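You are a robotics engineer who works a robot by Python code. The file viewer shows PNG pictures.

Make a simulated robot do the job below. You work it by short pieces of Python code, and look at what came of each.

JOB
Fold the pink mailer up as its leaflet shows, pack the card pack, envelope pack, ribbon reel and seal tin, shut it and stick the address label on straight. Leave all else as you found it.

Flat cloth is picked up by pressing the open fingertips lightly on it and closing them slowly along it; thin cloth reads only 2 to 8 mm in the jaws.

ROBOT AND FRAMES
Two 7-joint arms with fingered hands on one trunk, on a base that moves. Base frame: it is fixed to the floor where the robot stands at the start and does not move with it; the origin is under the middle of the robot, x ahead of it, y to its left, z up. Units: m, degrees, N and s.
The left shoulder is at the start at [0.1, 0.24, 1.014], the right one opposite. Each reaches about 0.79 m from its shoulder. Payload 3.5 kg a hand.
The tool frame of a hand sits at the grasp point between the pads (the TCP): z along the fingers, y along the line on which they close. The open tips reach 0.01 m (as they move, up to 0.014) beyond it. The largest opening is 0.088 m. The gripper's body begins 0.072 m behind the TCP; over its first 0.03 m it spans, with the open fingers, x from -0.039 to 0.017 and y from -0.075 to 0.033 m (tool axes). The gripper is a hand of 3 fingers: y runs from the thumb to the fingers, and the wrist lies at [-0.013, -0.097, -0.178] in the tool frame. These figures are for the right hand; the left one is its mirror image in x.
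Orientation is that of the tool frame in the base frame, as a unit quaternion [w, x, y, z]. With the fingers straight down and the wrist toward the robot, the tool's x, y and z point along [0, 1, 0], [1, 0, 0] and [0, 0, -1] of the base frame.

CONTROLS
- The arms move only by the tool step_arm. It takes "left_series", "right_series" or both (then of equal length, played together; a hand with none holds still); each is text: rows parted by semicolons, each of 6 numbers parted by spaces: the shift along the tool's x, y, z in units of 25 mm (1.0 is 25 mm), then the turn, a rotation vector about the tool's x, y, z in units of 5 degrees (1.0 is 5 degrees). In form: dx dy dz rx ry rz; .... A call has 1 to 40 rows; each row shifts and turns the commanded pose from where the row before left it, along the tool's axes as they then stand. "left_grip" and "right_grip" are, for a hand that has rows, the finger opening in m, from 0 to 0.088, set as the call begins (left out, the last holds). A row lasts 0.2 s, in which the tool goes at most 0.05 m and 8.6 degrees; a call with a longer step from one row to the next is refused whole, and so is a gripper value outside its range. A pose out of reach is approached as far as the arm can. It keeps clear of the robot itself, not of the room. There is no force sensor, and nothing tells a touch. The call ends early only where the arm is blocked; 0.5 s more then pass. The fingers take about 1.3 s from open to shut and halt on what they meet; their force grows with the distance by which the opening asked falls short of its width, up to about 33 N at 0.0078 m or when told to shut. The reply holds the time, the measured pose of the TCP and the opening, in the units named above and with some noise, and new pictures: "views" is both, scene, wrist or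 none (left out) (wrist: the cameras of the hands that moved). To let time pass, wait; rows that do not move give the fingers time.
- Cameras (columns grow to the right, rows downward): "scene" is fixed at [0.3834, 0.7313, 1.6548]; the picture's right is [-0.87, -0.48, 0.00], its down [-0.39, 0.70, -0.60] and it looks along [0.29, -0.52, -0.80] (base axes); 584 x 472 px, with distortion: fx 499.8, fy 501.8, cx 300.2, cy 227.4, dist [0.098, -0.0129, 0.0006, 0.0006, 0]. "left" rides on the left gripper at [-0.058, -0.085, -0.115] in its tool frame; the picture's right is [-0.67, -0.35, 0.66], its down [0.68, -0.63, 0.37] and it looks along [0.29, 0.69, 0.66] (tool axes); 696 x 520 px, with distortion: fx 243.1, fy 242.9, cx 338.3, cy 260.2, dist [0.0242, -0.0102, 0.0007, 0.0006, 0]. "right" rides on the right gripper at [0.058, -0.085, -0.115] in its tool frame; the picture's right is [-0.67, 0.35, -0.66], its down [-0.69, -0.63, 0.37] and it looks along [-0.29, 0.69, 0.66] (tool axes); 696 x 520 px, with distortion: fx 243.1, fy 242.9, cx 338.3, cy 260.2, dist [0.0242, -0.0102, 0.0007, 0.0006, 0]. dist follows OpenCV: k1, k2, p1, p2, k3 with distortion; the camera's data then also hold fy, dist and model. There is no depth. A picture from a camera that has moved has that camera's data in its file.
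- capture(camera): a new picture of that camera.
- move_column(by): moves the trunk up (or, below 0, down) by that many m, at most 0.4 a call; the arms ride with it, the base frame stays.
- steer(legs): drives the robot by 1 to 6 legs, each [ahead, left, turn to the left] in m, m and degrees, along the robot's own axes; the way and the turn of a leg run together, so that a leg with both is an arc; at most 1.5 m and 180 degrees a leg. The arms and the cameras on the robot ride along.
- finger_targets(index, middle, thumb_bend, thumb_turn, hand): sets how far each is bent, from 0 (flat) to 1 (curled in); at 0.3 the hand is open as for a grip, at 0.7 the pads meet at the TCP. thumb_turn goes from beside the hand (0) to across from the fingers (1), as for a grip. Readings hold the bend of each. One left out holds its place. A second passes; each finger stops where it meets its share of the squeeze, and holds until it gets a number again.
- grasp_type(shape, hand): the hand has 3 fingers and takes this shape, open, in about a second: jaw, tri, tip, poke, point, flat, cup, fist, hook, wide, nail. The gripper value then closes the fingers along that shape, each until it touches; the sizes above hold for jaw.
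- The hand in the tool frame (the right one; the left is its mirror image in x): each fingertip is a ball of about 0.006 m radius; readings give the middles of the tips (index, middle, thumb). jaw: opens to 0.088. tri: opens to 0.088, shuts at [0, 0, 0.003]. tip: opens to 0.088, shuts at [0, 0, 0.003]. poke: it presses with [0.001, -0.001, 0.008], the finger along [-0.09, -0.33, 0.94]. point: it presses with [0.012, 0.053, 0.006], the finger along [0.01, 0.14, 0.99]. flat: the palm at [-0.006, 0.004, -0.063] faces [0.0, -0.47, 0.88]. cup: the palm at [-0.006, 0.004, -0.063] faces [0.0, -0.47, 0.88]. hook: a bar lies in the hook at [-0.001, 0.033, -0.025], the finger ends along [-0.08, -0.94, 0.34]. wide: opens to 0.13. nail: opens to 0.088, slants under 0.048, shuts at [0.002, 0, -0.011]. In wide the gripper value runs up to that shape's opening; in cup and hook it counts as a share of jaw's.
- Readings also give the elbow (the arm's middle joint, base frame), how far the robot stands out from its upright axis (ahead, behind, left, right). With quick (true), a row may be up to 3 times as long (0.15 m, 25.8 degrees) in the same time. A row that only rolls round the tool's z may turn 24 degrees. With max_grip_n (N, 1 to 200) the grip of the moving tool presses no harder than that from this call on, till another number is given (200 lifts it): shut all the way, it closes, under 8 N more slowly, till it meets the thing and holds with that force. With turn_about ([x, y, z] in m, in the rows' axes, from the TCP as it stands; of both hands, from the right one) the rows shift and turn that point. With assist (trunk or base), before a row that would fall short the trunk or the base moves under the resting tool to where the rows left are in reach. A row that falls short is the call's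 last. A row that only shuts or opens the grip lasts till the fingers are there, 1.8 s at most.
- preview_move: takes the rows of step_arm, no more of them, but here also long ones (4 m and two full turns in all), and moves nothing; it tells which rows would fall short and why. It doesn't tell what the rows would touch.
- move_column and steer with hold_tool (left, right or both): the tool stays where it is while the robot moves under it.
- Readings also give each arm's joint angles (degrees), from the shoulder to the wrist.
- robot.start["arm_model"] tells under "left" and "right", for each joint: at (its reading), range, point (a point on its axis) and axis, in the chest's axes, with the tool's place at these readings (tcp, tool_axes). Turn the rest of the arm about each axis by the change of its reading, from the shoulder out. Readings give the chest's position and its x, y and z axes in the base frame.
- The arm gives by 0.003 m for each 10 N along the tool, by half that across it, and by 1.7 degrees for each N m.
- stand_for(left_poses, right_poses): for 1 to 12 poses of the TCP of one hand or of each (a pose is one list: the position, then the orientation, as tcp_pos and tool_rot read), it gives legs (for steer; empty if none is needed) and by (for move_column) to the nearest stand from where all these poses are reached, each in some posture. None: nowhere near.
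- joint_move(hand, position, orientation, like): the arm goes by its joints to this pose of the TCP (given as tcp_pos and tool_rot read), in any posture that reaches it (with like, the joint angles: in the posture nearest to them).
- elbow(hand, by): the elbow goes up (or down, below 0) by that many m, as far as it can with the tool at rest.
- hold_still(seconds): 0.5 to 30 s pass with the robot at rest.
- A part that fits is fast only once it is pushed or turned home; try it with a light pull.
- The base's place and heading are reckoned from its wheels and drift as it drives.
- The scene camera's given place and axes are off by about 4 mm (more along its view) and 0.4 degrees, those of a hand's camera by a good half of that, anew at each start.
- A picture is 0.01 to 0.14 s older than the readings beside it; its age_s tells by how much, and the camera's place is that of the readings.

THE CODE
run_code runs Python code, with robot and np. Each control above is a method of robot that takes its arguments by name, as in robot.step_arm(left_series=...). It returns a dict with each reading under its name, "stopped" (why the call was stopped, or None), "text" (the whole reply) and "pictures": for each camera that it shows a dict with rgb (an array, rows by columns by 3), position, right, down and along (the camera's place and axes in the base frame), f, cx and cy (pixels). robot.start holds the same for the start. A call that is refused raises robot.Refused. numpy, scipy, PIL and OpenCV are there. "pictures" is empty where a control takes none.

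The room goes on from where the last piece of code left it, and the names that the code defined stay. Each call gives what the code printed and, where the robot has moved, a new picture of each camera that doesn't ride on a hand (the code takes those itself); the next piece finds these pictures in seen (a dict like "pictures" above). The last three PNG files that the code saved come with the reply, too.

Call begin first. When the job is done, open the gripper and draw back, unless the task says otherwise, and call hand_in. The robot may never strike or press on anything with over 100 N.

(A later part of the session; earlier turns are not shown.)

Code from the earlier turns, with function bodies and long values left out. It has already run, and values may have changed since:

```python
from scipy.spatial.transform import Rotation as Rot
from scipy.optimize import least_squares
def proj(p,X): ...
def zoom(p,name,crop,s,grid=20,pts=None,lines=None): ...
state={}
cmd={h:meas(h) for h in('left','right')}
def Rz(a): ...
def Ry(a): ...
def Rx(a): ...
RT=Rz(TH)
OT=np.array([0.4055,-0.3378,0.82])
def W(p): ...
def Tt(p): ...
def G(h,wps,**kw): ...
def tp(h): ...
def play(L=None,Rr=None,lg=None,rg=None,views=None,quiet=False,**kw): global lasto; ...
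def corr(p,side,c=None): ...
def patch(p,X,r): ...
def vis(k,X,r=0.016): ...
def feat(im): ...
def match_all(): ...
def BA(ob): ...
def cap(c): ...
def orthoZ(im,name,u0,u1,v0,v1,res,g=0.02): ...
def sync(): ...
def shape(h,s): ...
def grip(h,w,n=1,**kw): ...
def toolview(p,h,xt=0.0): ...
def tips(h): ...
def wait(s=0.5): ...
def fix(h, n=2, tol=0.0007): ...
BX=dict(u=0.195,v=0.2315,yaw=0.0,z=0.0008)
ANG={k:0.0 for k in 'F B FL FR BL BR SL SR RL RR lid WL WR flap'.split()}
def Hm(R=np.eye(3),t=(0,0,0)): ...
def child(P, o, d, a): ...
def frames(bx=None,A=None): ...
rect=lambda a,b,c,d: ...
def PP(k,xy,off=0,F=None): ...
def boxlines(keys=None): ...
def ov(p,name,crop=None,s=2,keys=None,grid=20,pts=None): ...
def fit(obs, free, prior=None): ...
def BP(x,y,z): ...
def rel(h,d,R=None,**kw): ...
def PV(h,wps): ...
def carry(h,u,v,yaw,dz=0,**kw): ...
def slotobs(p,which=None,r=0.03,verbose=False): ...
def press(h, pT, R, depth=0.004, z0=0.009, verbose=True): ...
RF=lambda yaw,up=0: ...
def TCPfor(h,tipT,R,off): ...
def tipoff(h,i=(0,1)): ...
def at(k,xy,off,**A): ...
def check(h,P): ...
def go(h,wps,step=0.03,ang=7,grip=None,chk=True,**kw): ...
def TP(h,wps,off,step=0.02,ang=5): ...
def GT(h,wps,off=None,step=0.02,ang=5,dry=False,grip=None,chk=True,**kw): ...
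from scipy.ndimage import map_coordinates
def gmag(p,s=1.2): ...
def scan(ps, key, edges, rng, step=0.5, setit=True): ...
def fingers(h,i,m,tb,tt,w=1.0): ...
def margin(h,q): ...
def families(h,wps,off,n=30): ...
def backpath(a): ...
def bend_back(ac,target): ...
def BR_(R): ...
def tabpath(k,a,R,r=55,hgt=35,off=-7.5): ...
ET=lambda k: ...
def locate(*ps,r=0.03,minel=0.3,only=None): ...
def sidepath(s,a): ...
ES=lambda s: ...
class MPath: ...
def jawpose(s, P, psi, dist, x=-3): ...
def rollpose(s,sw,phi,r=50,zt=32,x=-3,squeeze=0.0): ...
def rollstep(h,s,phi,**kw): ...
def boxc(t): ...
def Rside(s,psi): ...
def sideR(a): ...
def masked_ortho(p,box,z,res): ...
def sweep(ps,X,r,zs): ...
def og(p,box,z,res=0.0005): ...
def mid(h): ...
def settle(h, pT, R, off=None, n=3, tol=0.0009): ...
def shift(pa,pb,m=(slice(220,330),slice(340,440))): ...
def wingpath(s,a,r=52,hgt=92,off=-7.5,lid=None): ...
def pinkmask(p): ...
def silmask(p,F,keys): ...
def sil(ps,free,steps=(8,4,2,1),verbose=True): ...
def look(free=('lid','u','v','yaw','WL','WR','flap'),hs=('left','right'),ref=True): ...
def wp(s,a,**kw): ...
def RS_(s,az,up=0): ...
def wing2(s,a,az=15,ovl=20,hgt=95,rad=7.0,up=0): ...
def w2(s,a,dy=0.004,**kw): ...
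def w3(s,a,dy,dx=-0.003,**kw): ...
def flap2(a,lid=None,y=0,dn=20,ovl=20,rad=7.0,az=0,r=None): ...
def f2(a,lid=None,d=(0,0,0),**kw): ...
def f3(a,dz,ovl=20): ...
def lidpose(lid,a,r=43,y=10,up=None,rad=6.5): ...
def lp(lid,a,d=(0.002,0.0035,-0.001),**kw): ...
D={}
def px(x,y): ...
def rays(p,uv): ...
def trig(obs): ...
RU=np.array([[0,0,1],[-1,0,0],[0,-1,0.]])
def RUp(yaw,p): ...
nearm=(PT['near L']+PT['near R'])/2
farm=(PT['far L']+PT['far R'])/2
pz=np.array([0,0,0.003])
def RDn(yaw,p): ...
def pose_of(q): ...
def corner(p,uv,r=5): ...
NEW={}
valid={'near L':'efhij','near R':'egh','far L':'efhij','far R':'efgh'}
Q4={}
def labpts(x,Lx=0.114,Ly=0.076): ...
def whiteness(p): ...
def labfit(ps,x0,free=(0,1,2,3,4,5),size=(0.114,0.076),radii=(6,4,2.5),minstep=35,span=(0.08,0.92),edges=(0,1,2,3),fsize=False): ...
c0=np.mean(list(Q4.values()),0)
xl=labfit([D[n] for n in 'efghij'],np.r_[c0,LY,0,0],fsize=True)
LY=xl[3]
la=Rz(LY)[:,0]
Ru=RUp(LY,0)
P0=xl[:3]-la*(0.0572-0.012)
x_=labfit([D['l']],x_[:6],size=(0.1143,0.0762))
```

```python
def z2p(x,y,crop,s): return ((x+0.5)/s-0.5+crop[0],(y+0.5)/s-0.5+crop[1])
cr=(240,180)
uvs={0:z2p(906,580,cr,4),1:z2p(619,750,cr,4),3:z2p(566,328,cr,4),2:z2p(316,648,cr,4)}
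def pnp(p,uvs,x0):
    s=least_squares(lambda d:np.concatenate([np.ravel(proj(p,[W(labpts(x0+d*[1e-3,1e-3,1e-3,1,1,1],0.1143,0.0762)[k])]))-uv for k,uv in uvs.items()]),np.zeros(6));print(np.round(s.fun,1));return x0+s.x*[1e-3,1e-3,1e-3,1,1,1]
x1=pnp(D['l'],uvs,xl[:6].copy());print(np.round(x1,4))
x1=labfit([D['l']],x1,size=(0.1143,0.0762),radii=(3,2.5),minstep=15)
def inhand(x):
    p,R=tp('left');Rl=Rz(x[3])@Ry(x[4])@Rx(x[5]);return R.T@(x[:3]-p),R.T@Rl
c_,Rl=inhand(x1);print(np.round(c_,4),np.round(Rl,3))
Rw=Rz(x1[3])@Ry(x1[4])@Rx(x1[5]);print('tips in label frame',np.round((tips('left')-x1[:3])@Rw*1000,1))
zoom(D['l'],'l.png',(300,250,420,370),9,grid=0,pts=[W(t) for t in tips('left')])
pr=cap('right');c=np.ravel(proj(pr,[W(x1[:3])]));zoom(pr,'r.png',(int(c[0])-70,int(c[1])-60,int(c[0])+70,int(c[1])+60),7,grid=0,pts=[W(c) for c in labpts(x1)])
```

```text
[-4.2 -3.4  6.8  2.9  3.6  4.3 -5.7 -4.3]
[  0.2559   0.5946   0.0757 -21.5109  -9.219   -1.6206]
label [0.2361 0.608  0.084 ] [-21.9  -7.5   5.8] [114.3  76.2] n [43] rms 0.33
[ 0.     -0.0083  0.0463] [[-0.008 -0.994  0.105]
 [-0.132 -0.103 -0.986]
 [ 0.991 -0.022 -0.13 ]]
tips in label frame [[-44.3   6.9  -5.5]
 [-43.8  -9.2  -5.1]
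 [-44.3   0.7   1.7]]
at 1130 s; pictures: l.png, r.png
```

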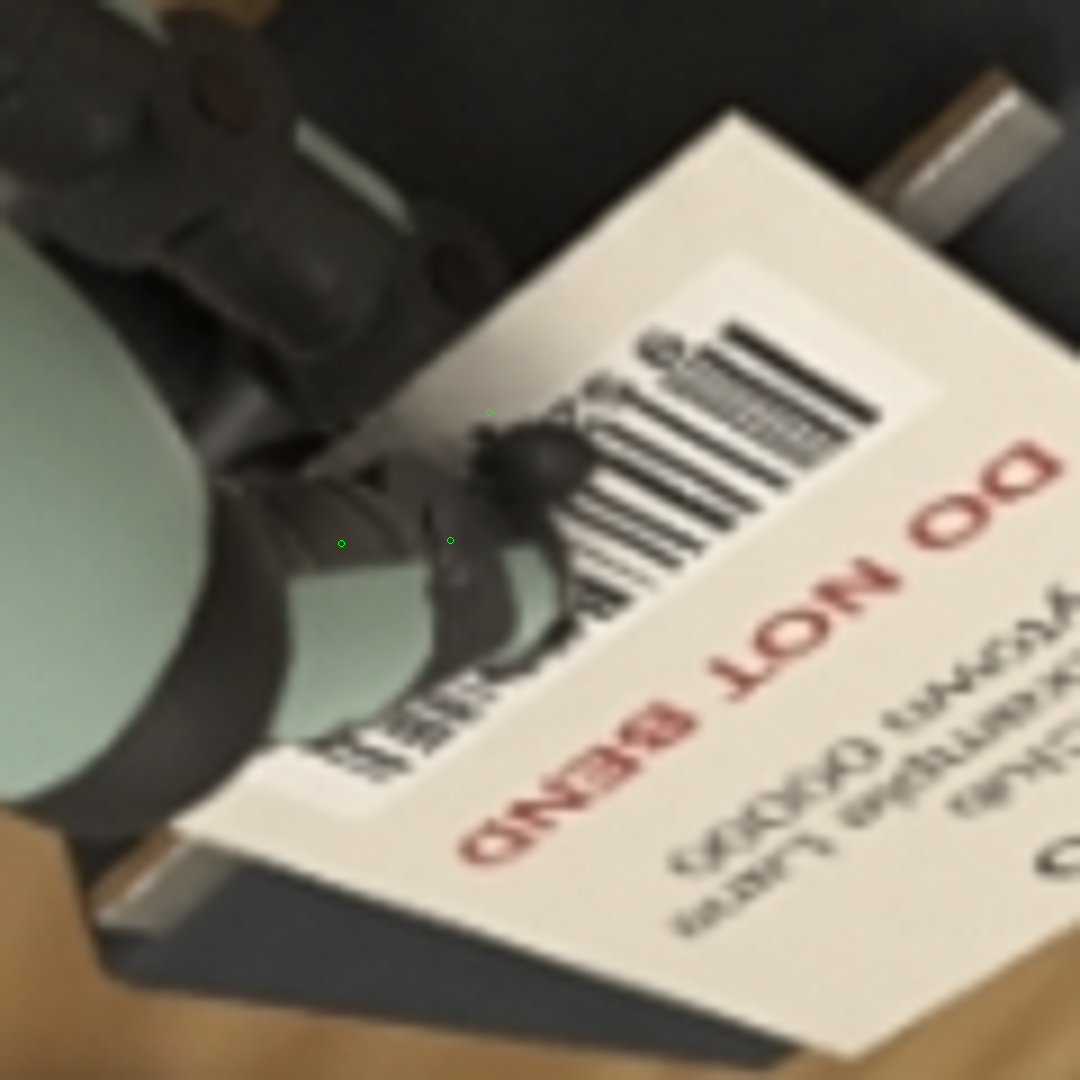

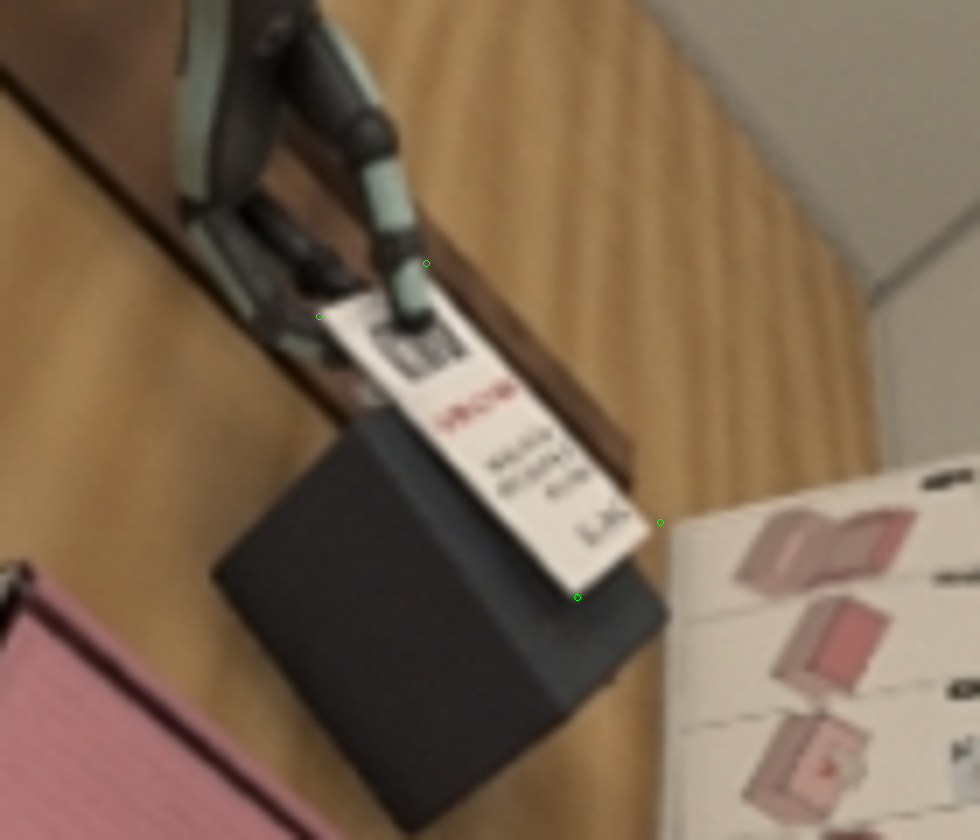

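```python
def tool2x(c_,Rl):
    p,R=tp('left');Rw=R@Rl;return np.r_[p+R@c_,Rot.from_matrix(Rw).as_euler('ZYX',degrees=True)]
def track(hs=('left','right'),radii=(5,3,2.5),**kw):
    global c_,Rl,x1
    ps=[cap(h) for h in hs];x1=labfit(ps,tool2x(c_,Rl),size=(0.1143,0.0762),radii=radii,minstep=15,**kw)[:6]
    c_,Rl=inhand(x1);Rw=Rz(x1[3])@Ry(x1[4])@Rx(x1[5])
    print('in hand',np.round(c_*1000,1),np.round(Rot.from_matrix(RU@Rl).as_euler('ZYX',degrees=True),1),'tips',np.round((tips('left')-x1[:3])@Rw*1000,1).tolist());return ps
play(L=[cmd['left']]*3,max_grip_n=6)
print(state['left_fingertips'])
ps_=track(('left',))
rel('left',(0,0,0.025),step=0.005)
ps_=track(('left',))
zoom(ps_[0],'l.png',(240,180,540,440),4,grid=0,pts=[W(c) for c in labpts(x1,0.1143,0.0762)])
```

```text
left T [0.1933 0.6257 0.0757] err mm [-0.4 -2.7 -0.6] rot err [ 0.1 -0.1 -0.3] w 0.0 q [  10   36  -11  120   50  -68 -153]
[[-0.0048, 0.0023, 0.0038], [0.009, 0.0029, 0.0031], [-0.0019, -0.0056, 0.0023]]
label [0.229  0.6112 0.0869] [-24.1  -5.8   2.6] [114.3  76.2] n [42] rms 0.65
in hand [ -0.1 -11.3  38.4] [-1.8 -5.9  2.9] tips [[-36.0, 3.1, -10.1], [-36.3, -10.7, -10.0], [-36.6, 0.6, -2.0]]
left T [0.1939 0.6267 0.1009] err mm [ 0.2 -1.7 -0.4] rot err [ 0.1 -0.1 -0.2] w 0.0 q [  12   37   -9  122   53  -73 -150]
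label [0.2385 0.6066 0.1076] [-24.3  -5.7  -1.7] [114.3  76.2] n [46] rms 0.13
in hand [ 1.7 -6.8 48.8] [-2.1 -5.7 -1.5] tips [[-45.9, 5.0, -4.4], [-46.2, -8.8, -5.3], [-46.5, 1.9, 3.5]]
at 1136 s; pictures: scene, l.png
```

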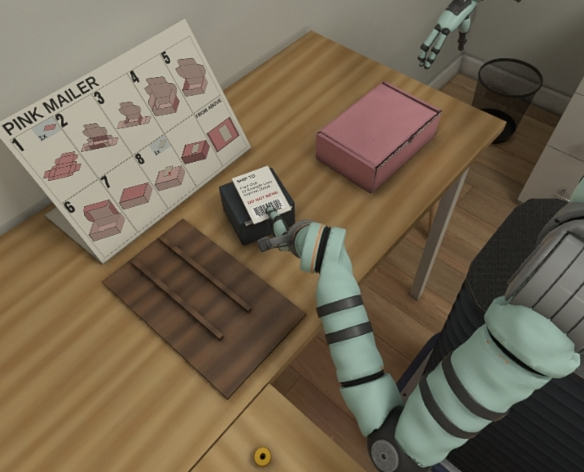

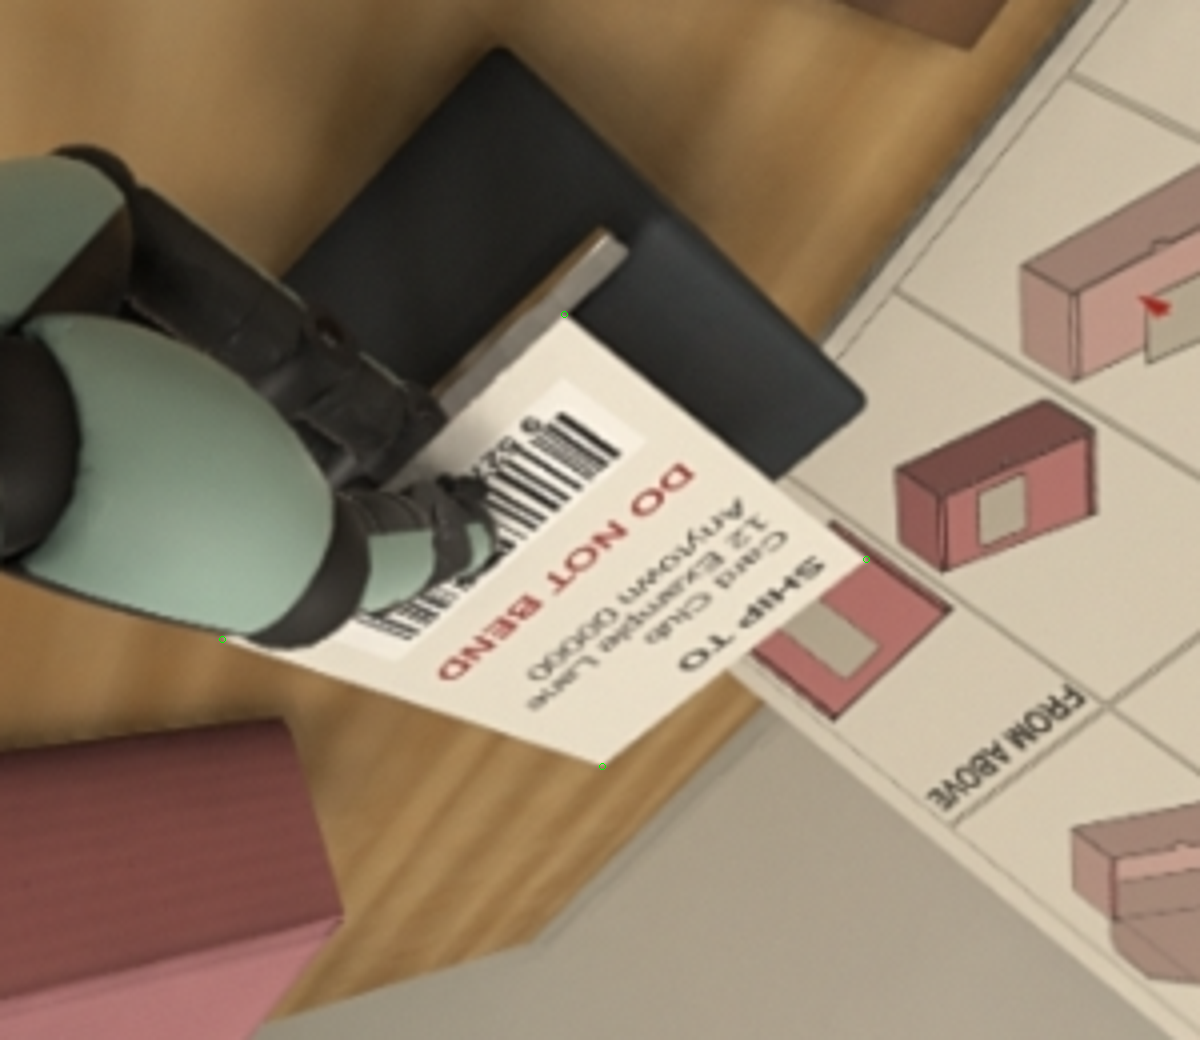

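```python
def handfor(xt):
    Rw=Rz(xt[3])@Ry(xt[4])@Rx(xt[5]);R=Rw@Rl.T;return np.array(xt[:3])-R@c_,R
def labtarget(tilt,h=0.0):
    # far edge h above the lid at its goal, near end raised by tilt
    fe=at('lid',(77.5-57.15,LYOFF),-1.0)+[0,0,h];Rw=Rz(BX['yaw'])@Ry(tilt)
    return np.r_[fe-Rw[:,0]*0.05715,BX['yaw'],tilt,0]
LYOFF=-19
print(boxc(at('lid',(77.5-57.15,LYOFF),-1.0)),boxc(at('lid',(77.5+57.15,LYOFF),-1.0)),ANG)
pT,RTg=handfor(labtarget(18,0.035))
p_,R_=Tt(cmd['left'][0]),RT.T@cmd['left'][1]
wps=[(p_+[0,0,0.045],RUp(LY,8)),(np.array([0.17,0.47,0.16]),RUp(-12,18)),(pT+[0,0,0.005],RTg),(pT,RTg)]
if GT('left',wps,np.zeros(3),dry=True):
    G('left',wps,step=0.012,ang=3)
    ps_=track(('left',))
    ps2=[cap('left'),cap('right')]
    ov(ps2[0],'o.png',s=2,pts=[W(c) for c in labpts(x1,0.1143,0.0762)]);ov(ps2[1],'o2.png',s=2,pts=[W(c) for c in labpts(x1,0.1143,0.0762)])
```

```text
[ 62.4 -19.   77.3] [-51.9 -19.   80.7] {'F': 88.92024378800001, 'B': 87.55483477241727, 'FL': 90, 'FR': 90, 'BL': 90, 'BR': 90, 'SL': 90, 'SR': 90, 'RL': 178, 'RR': 178, 'lid': 90.7698753882405, 'WL': 88.17685825423543, 'WR': 94.36891414418713, 'flap': 92}
ok
left T [0.1537 0.2464 0.1407] err mm [-2.7 -1.4 -2.7] rot err [ 0.3 -0.3 -0.5] w 0.0 q [  83   -2  -64   78   82 -124  -51]
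label [0.2016 0.2442 0.1284] [-1.2 15.6  0.4] [114.3  76.2] n [45] rms 0.04
in hand [ 1.9 -7.7 48.9] [-0.8 -7.8 -2. ] tips [[-46.1, 6.1, -3.6], [-45.6, -7.5, -4.9], [-46.7, 1.1, 4.5]]
at 1148 s; pictures: scene, o.png, o2.png
```

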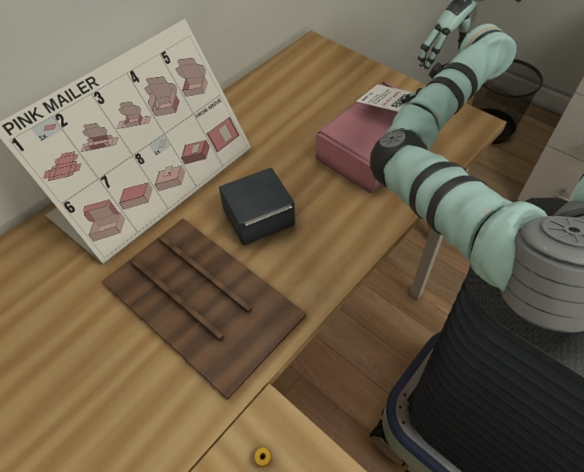

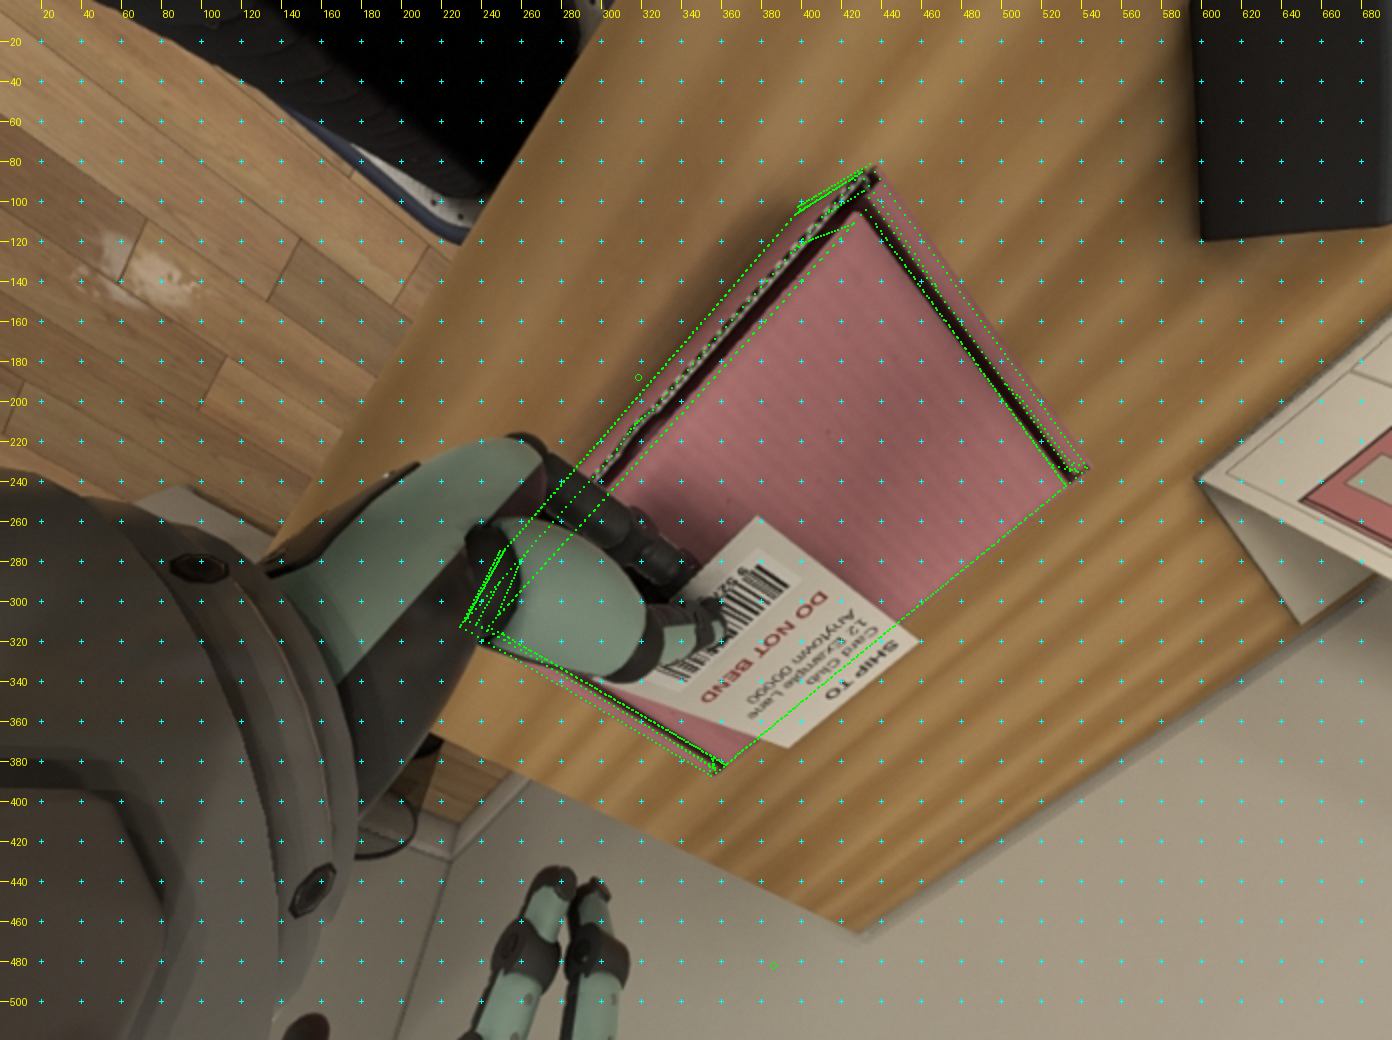

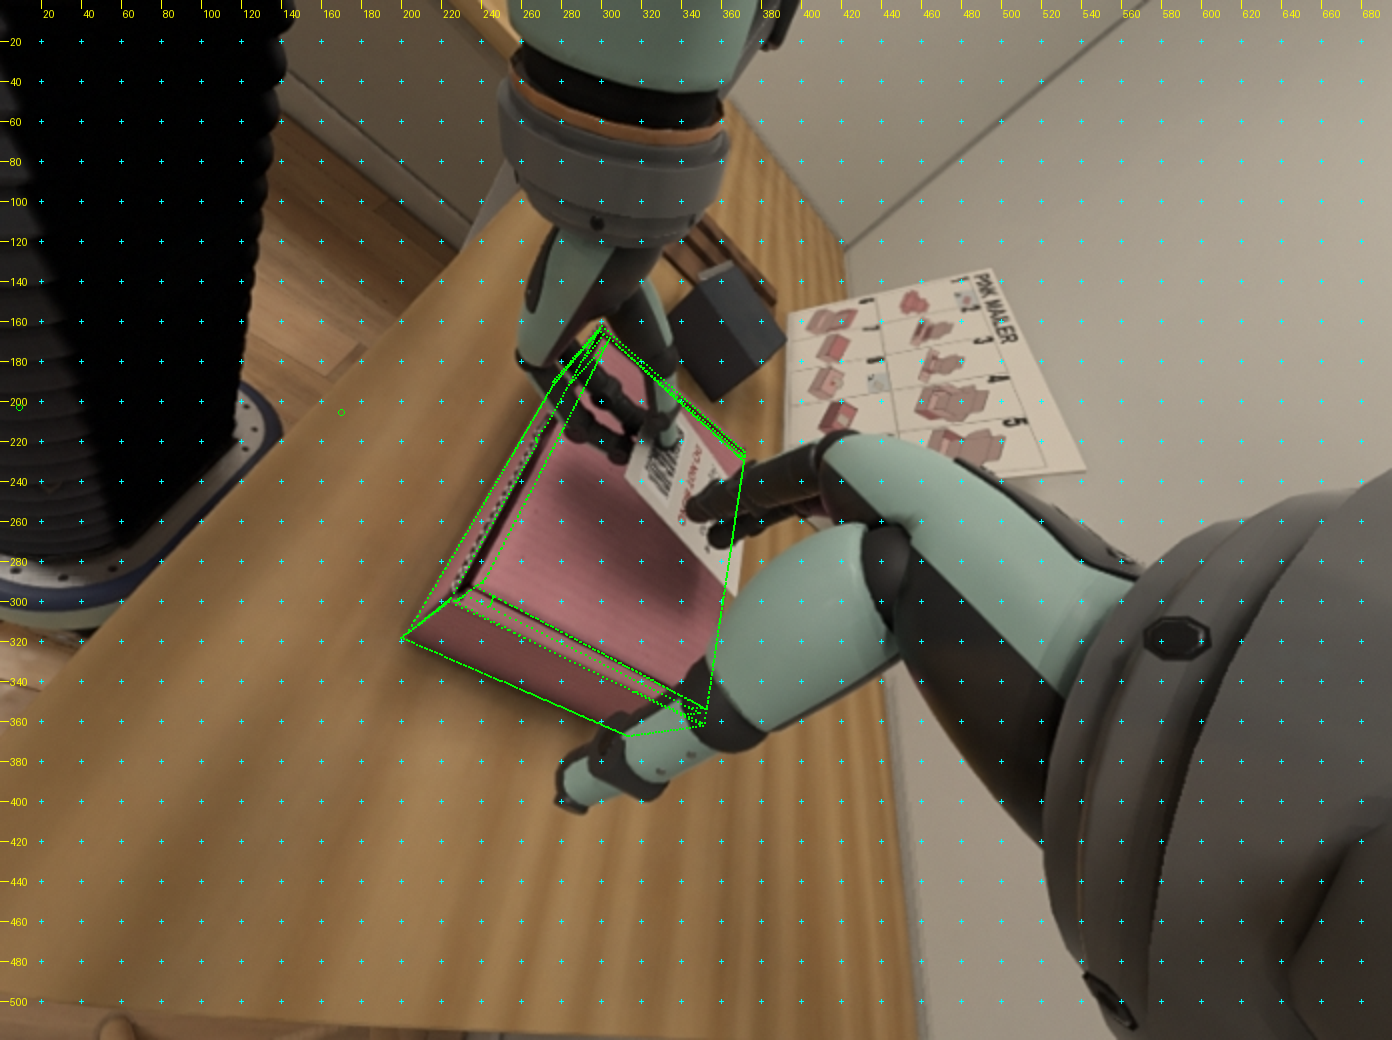

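```python
_wh=whiteness
def lidfit(ps,x0,**kw):
    global whiteness
    whiteness=lambda p:(lambda a:np.clip(2.2*(a[...,2]-0.55*a[...,1])-2.5*np.maximum(0,1.15*a[...,1]-0.85*a[...,0]),0,255))(p['rgb'].astype(float))
    try: return labfit(ps,x0,size=(0.1565,0.2225),minstep=20,**kw)
    finally: whiteness=_wh
ANG['lid']=93.5
xd0=np.r_[at('lid',(77.5,0),-0.75),BX['yaw'],-1,0]
xa=lidfit([ps2[0]],xd0,radii=(5,3,2.5));xb=lidfit([ps2[1]],xd0,radii=(4,3,2.5),free=(0,1,3));xd=lidfit(ps2,xd0,radii=(5,3,2.5),fsize=True)
xa2=lidfit([ps2[0]],xd[:6],radii=(3,2.5),free=(0,1,3))
C=labpts(xa,xa[6],xa[7])
zoom(ps2[0],'l.png',(220,60,560,400),3.5,grid=0,lines=[[W(c) for c in C+C[:1]]])
C=labpts(xd,xd[6],xd[7])
zoom(ps2[1],'r.png',(190,140,400,380),4.5,grid=0,lines=[[W(c) for c in C+C[:1]]],pts=[W(c) for c in labpts(x1,0.1143,0.0762)])
```

```text
label [0.2016 0.265  0.0748] [-1.9 -1.3  0.9] [156.5 222.5] n [31] rms 0.13
label [0.1993 0.2688 0.0751] [-1.8 -1.   0. ] [156.5 222.5] n [33] rms 0.48
label [0.1995 0.2663 0.0772] [-2.4 -1.9  0.3] [154.4 218.8] n [32, 34] rms 0.62
label [0.2011 0.2646 0.0772] [-2.  -1.9  0.3] [156.5 222.5] n [34] rms 1.18
at 1148 s; pictures: l.png, r.png
```

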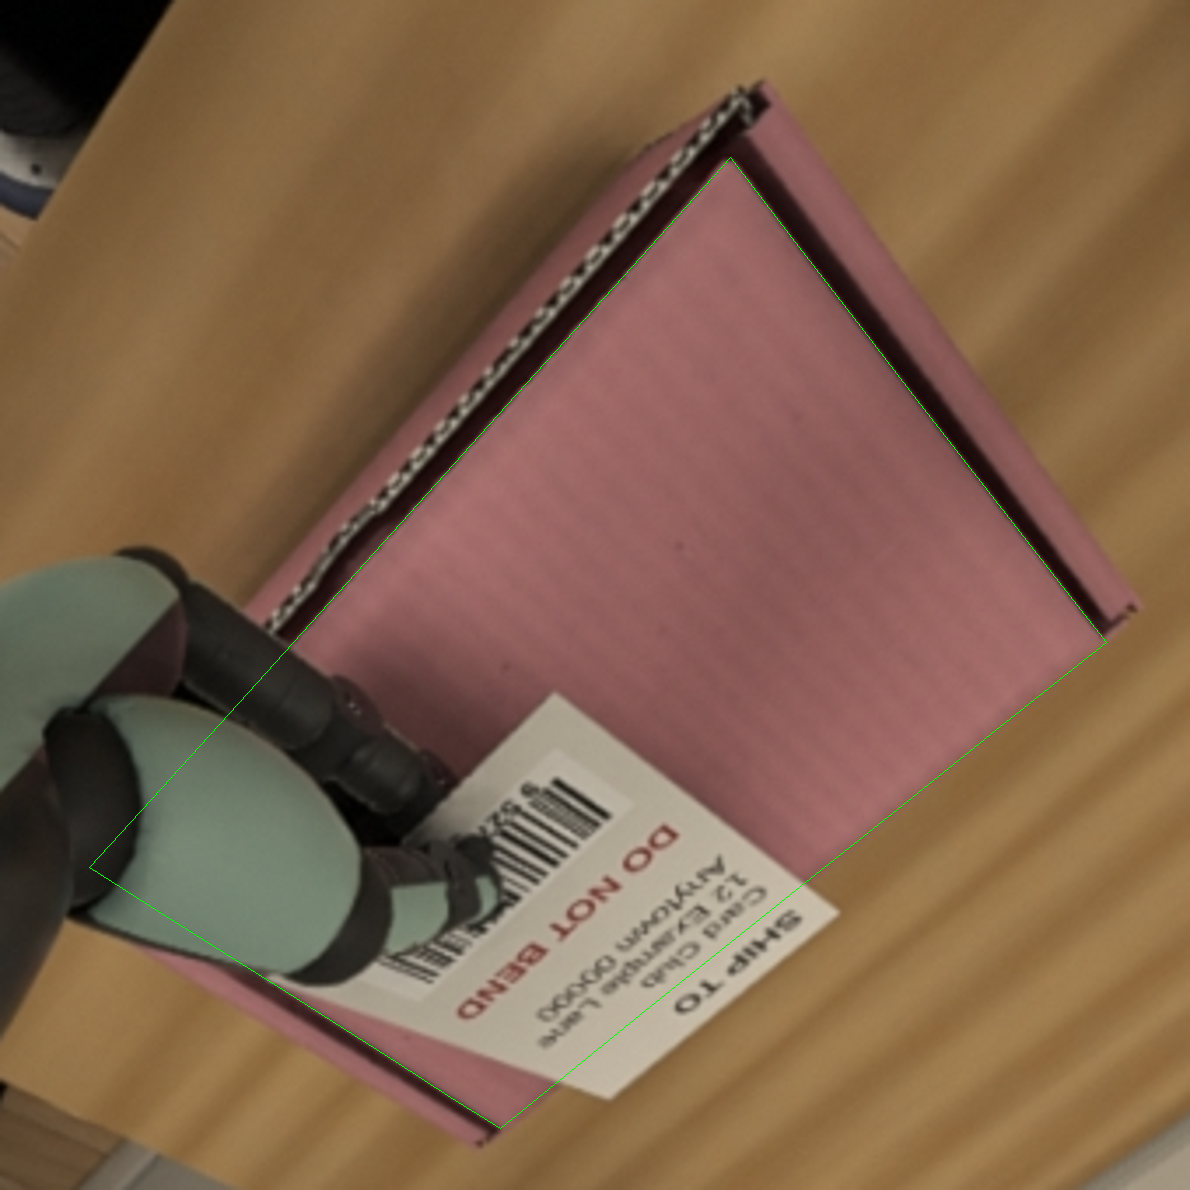

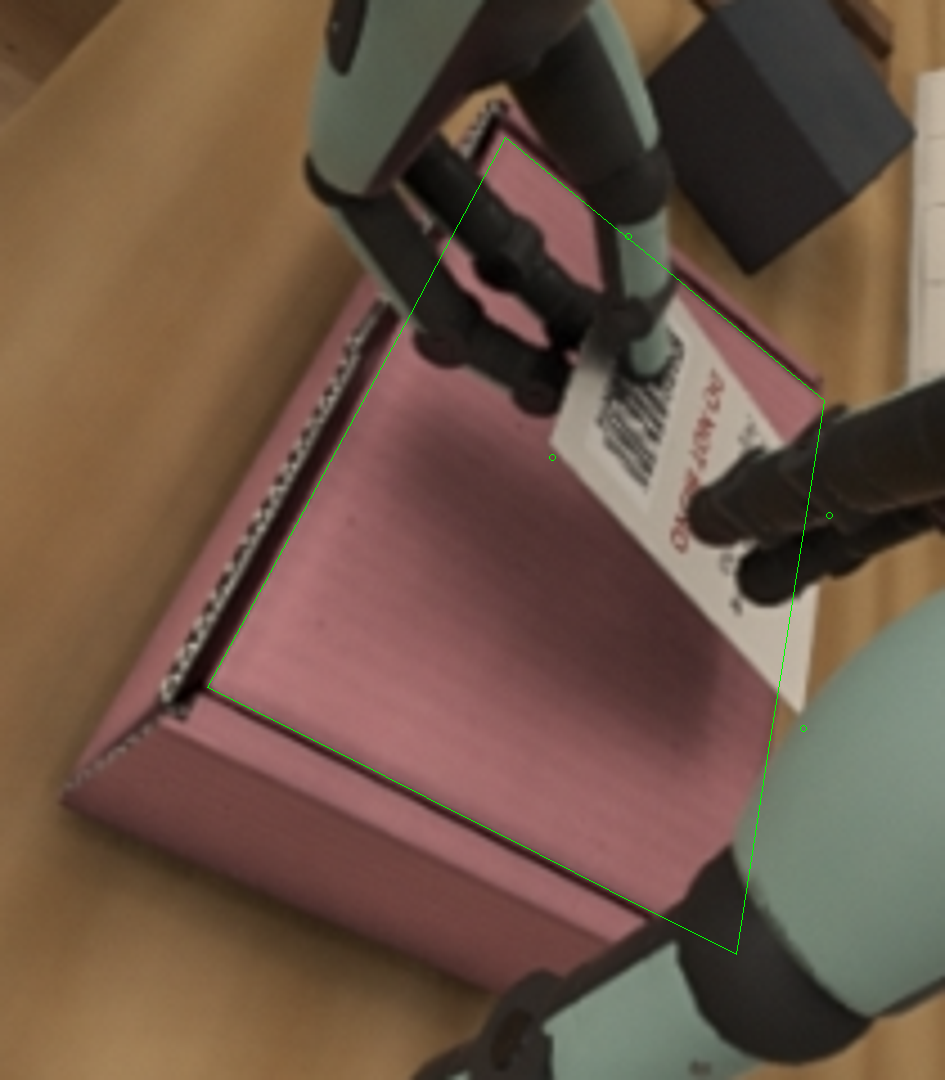

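```python
xd=xa[:6].copy()
def Rx6(x): return Rz(x[3])@Ry(x[4])@Rx(x[5])
def goal(tilt,h):
    Rd=Rx6(xd);fe=xd[:3]+Rd@np.array([0.05715,-0.019,h]);Rw=Rd@Ry(tilt)
    return np.r_[fe-Rw[:,0]*0.05715,Rot.from_matrix(Rw).as_euler('ZYX',degrees=True)]
def relrep():
    Rd=Rx6(xd);C=labpts(x1,0.1143,0.0762);q_=(np.array(C)-xd[:3])@Rd*1000
    e=Rot.from_matrix(Rd.T@Rx6(x1)).as_euler('ZYX',degrees=True)
    print('far L',np.round(q_[0],1),'far R',np.round(q_[1],1),'near z',np.round(q_[2:,2],1),'yaw,tilt,roll',np.round(e,1));return q_,e
def both():
    global xd
    ps=track(('left',));xd=lidfit(ps,xd,radii=(3,2.5))[:6];relrep();return ps
def servo(tilt,h,step=0.006):
    xt=goal(tilt,h);dR=Rx6(xt)@Rx6(x1).T
    p_,R_=Tt(cmd['left'][0]),RT.T@cmd['left'][1];pm,Rm=tp('left')
    pn=xt[:3]+dR@(pm-x1[:3])
    G('left',[(p_+pn-pm,dR@R_)]*2,step=step,ang=2,quiet=True)
ps_=both()
servo(16,0.012);ps_=both()
servo(16,0.005);ps_=both()
C=labpts(xd,0.1565,0.2225);Cg=labpts(goal(0,0),0.1143,0.0762)
zoom(ps_[0],'l.png',(220,60,580,420),3.2,grid=0,lines=[[W(c) for c in C+C[:1]],[W(c) for c in Cg+Cg[:1]]])
pr=cap('right');zoom(pr,'r.png',(190,140,400,380),4.5,grid=0)
```

```text
label [0.2016 0.2439 0.1284] [-1.2 15.5  0.7] [114.3  76.2] n [45] rms 0.07
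in hand [ 2.2 -7.8 48.9] [-0.9 -7.8 -1.7] tips [[-46.2, 6.4, -3.7], [-45.6, -7.2, -4.8], [-46.8, 1.5, 4.5]]
label [0.2016 0.265  0.0748] [-1.9 -1.2  0.8] [156.5 222.5] n [32] rms 0.13
far L [56.3 18.2 37.3] far R [ 56.9 -58.   37.5] near z [70.5 70.2] yaw,tilt,roll [ 0.4 16.8 -0.2]
label [0.2005 0.2457 0.1036] [-1.5 14.8  1. ] [114.3  76.2] n [44] rms 0.05
in hand [ 3.1 -7.  48. ] [-0.8 -8.  -1.6] tips [[-45.2, 7.4, -2.8], [-44.7, -6.3, -4.0], [-45.8, 2.4, 5.3]]
label [0.2009 0.2645 0.0746] [-1.7 -1.5  0.4] [156.5 222.5] n [38] rms 0.2
far L [55.8 19.7 13.3] far R [ 55.8 -56.5  12.5] near z [44.7 45.5] yaw,tilt,roll [ 0.1 16.4  0.6]
label [0.2046 0.246  0.0955] [-1.6 14.3  0.4] [114.3  76.2] n [44] rms 0.04
in hand [ 3.3 -8.1 49.2] [-0.8 -8.1 -1.7] tips [[-46.5, 7.6, -3.7], [-46.1, -6.0, -4.9], [-47.1, 2.6, 4.5]]
label [0.2029 0.2641 0.0746] [-1.6 -1.6  0.4] [156.5 222.5] n [37] rms 0.14
far L [57.8 20.1  5.3] far R [ 57.7 -56.1   5.3] near z [36.7 36.6] yaw,tilt,roll [-0.1 15.9 -0.1]
at 1156 s; pictures: scene, l.png, r.png
```

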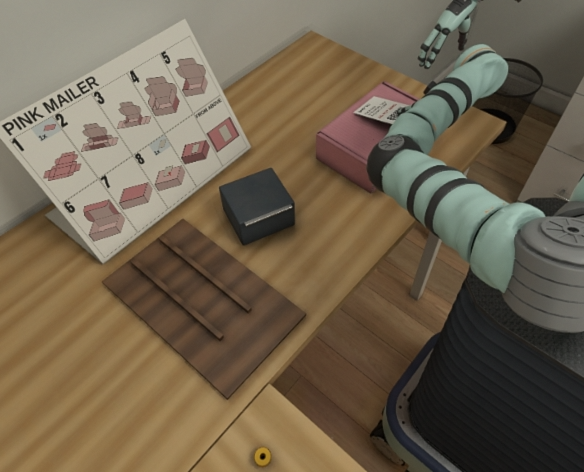

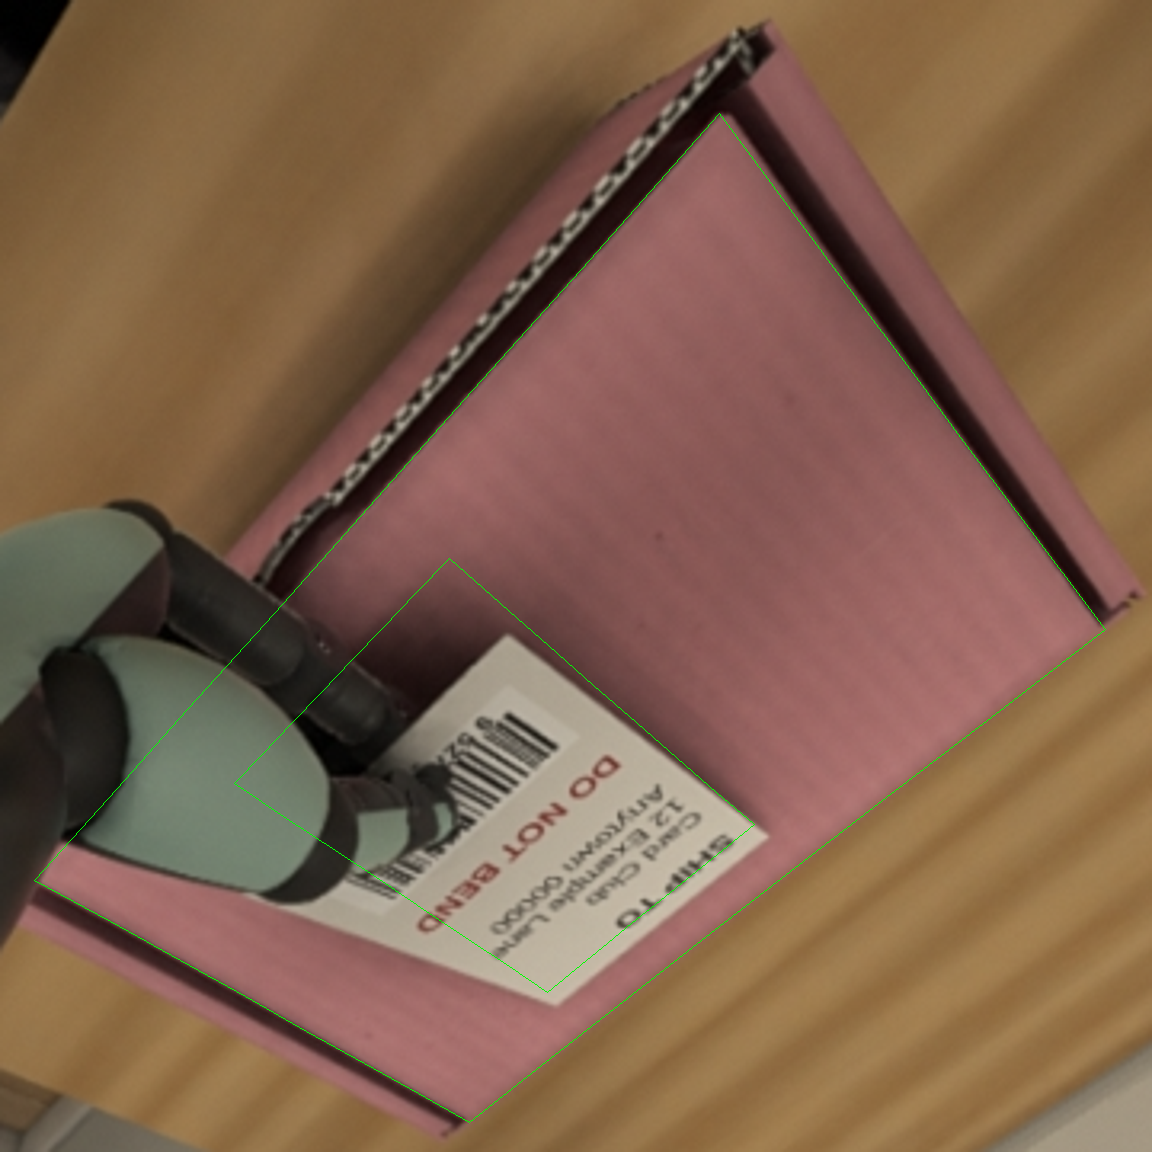

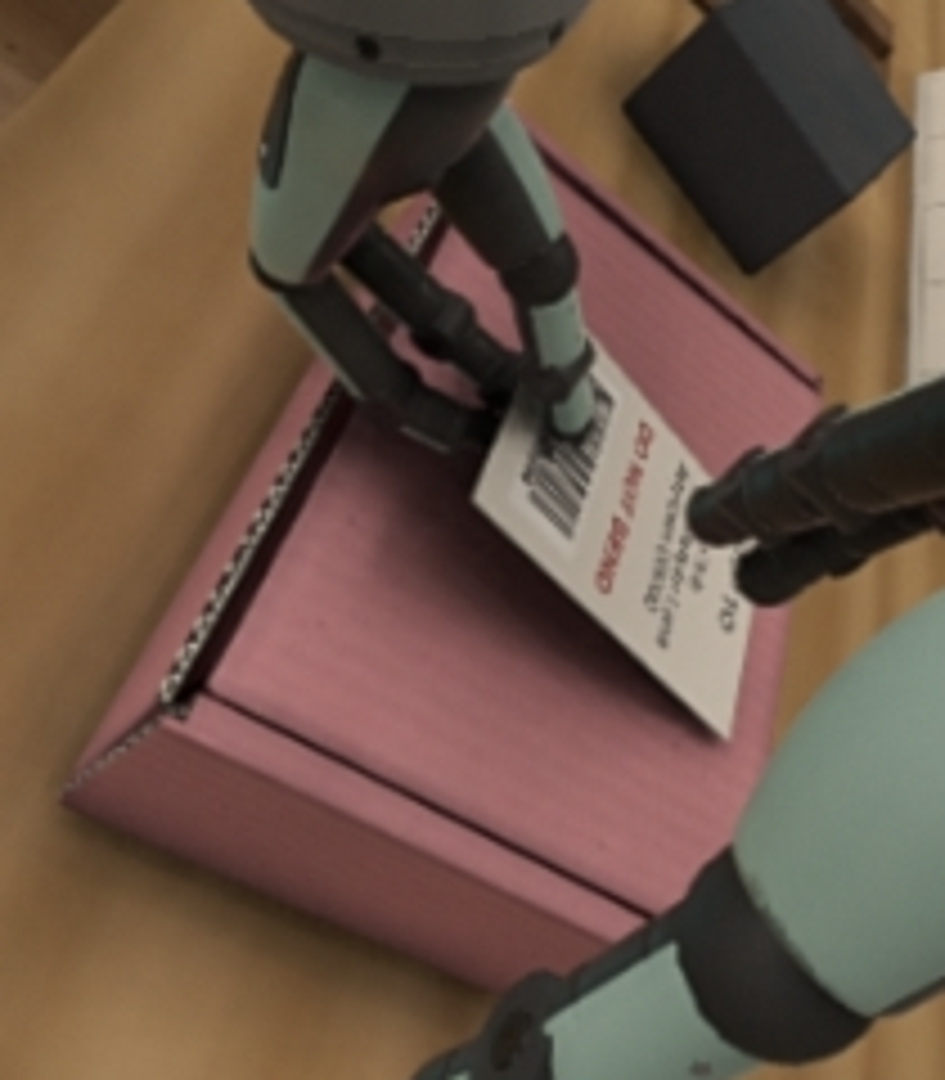

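```python
rel('left',Rx6(xd)@np.array([-0.0005,-0.0008,-0.004]),step=0.002,quiet=True);ps_=both()
rel('left',(0,0,-0.004),step=0.002,quiet=True);ps_=both()
C=labpts(xd,0.1565,0.2225);Cg=labpts(goal(0,0),0.1143,0.0762)
zoom(ps_[0],'l.png',(220,60,580,420),3.2,grid=0,lines=[[W(c) for c in C+C[:1]],[W(c) for c in Cg+Cg[:1]]])
pr=cap('right');zoom(pr,'r.png',(190,140,400,380),4.5,grid=0)
print(tips('left'))
```

```text
label [0.2035 0.2459 0.0907] [-1.8 13.9  0.3] [114.3  76.2] n [43] rms 0.06
in hand [ 2.6 -7.2 46.9] [-1.  -8.3 -1.7] tips [[-44.1, 6.7, -2.9], [-43.6, -7.0, -4.1], [-44.7, 1.7, 5.2]]
label [0.2019 0.2646 0.074 ] [-1.6 -1.5  0.4] [156.5 222.5] n [35] rms 0.13
far L [57.8 19.2  1.6] far R [ 57.4 -57.    1.7] near z [32.  31.8] yaw,tilt,roll [-0.3 15.4 -0.1]
label [0.2122 0.2427 0.0789] [ -2.5  12.9 -11.1] [114.3  76.2] n [38] rms 0.52
in hand [ 5.9 -4.6 58.2] [ -1.5  -9.4 -12.9] tips [[-55.0, 8.6, 4.2], [-55.8, -4.5, 0.1], [-53.8, 1.6, 11.5]]
label [0.2029 0.2643 0.0738] [-1.7 -2.   0.4] [156.5 222.5] n [30] rms 0.2
far L [ 64.   15.1 -17.1] far R [ 66.6 -59.6  -2.4] near z [26.9 12.2] yaw,tilt,roll [ -1.   14.8 -11.5]
[[0.1595 0.2542 0.0935]
 [0.1579 0.2407 0.0922]
 [0.1625 0.2486 0.1016]]
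at 1162 s; pictures: scene, l.png, r.png
```

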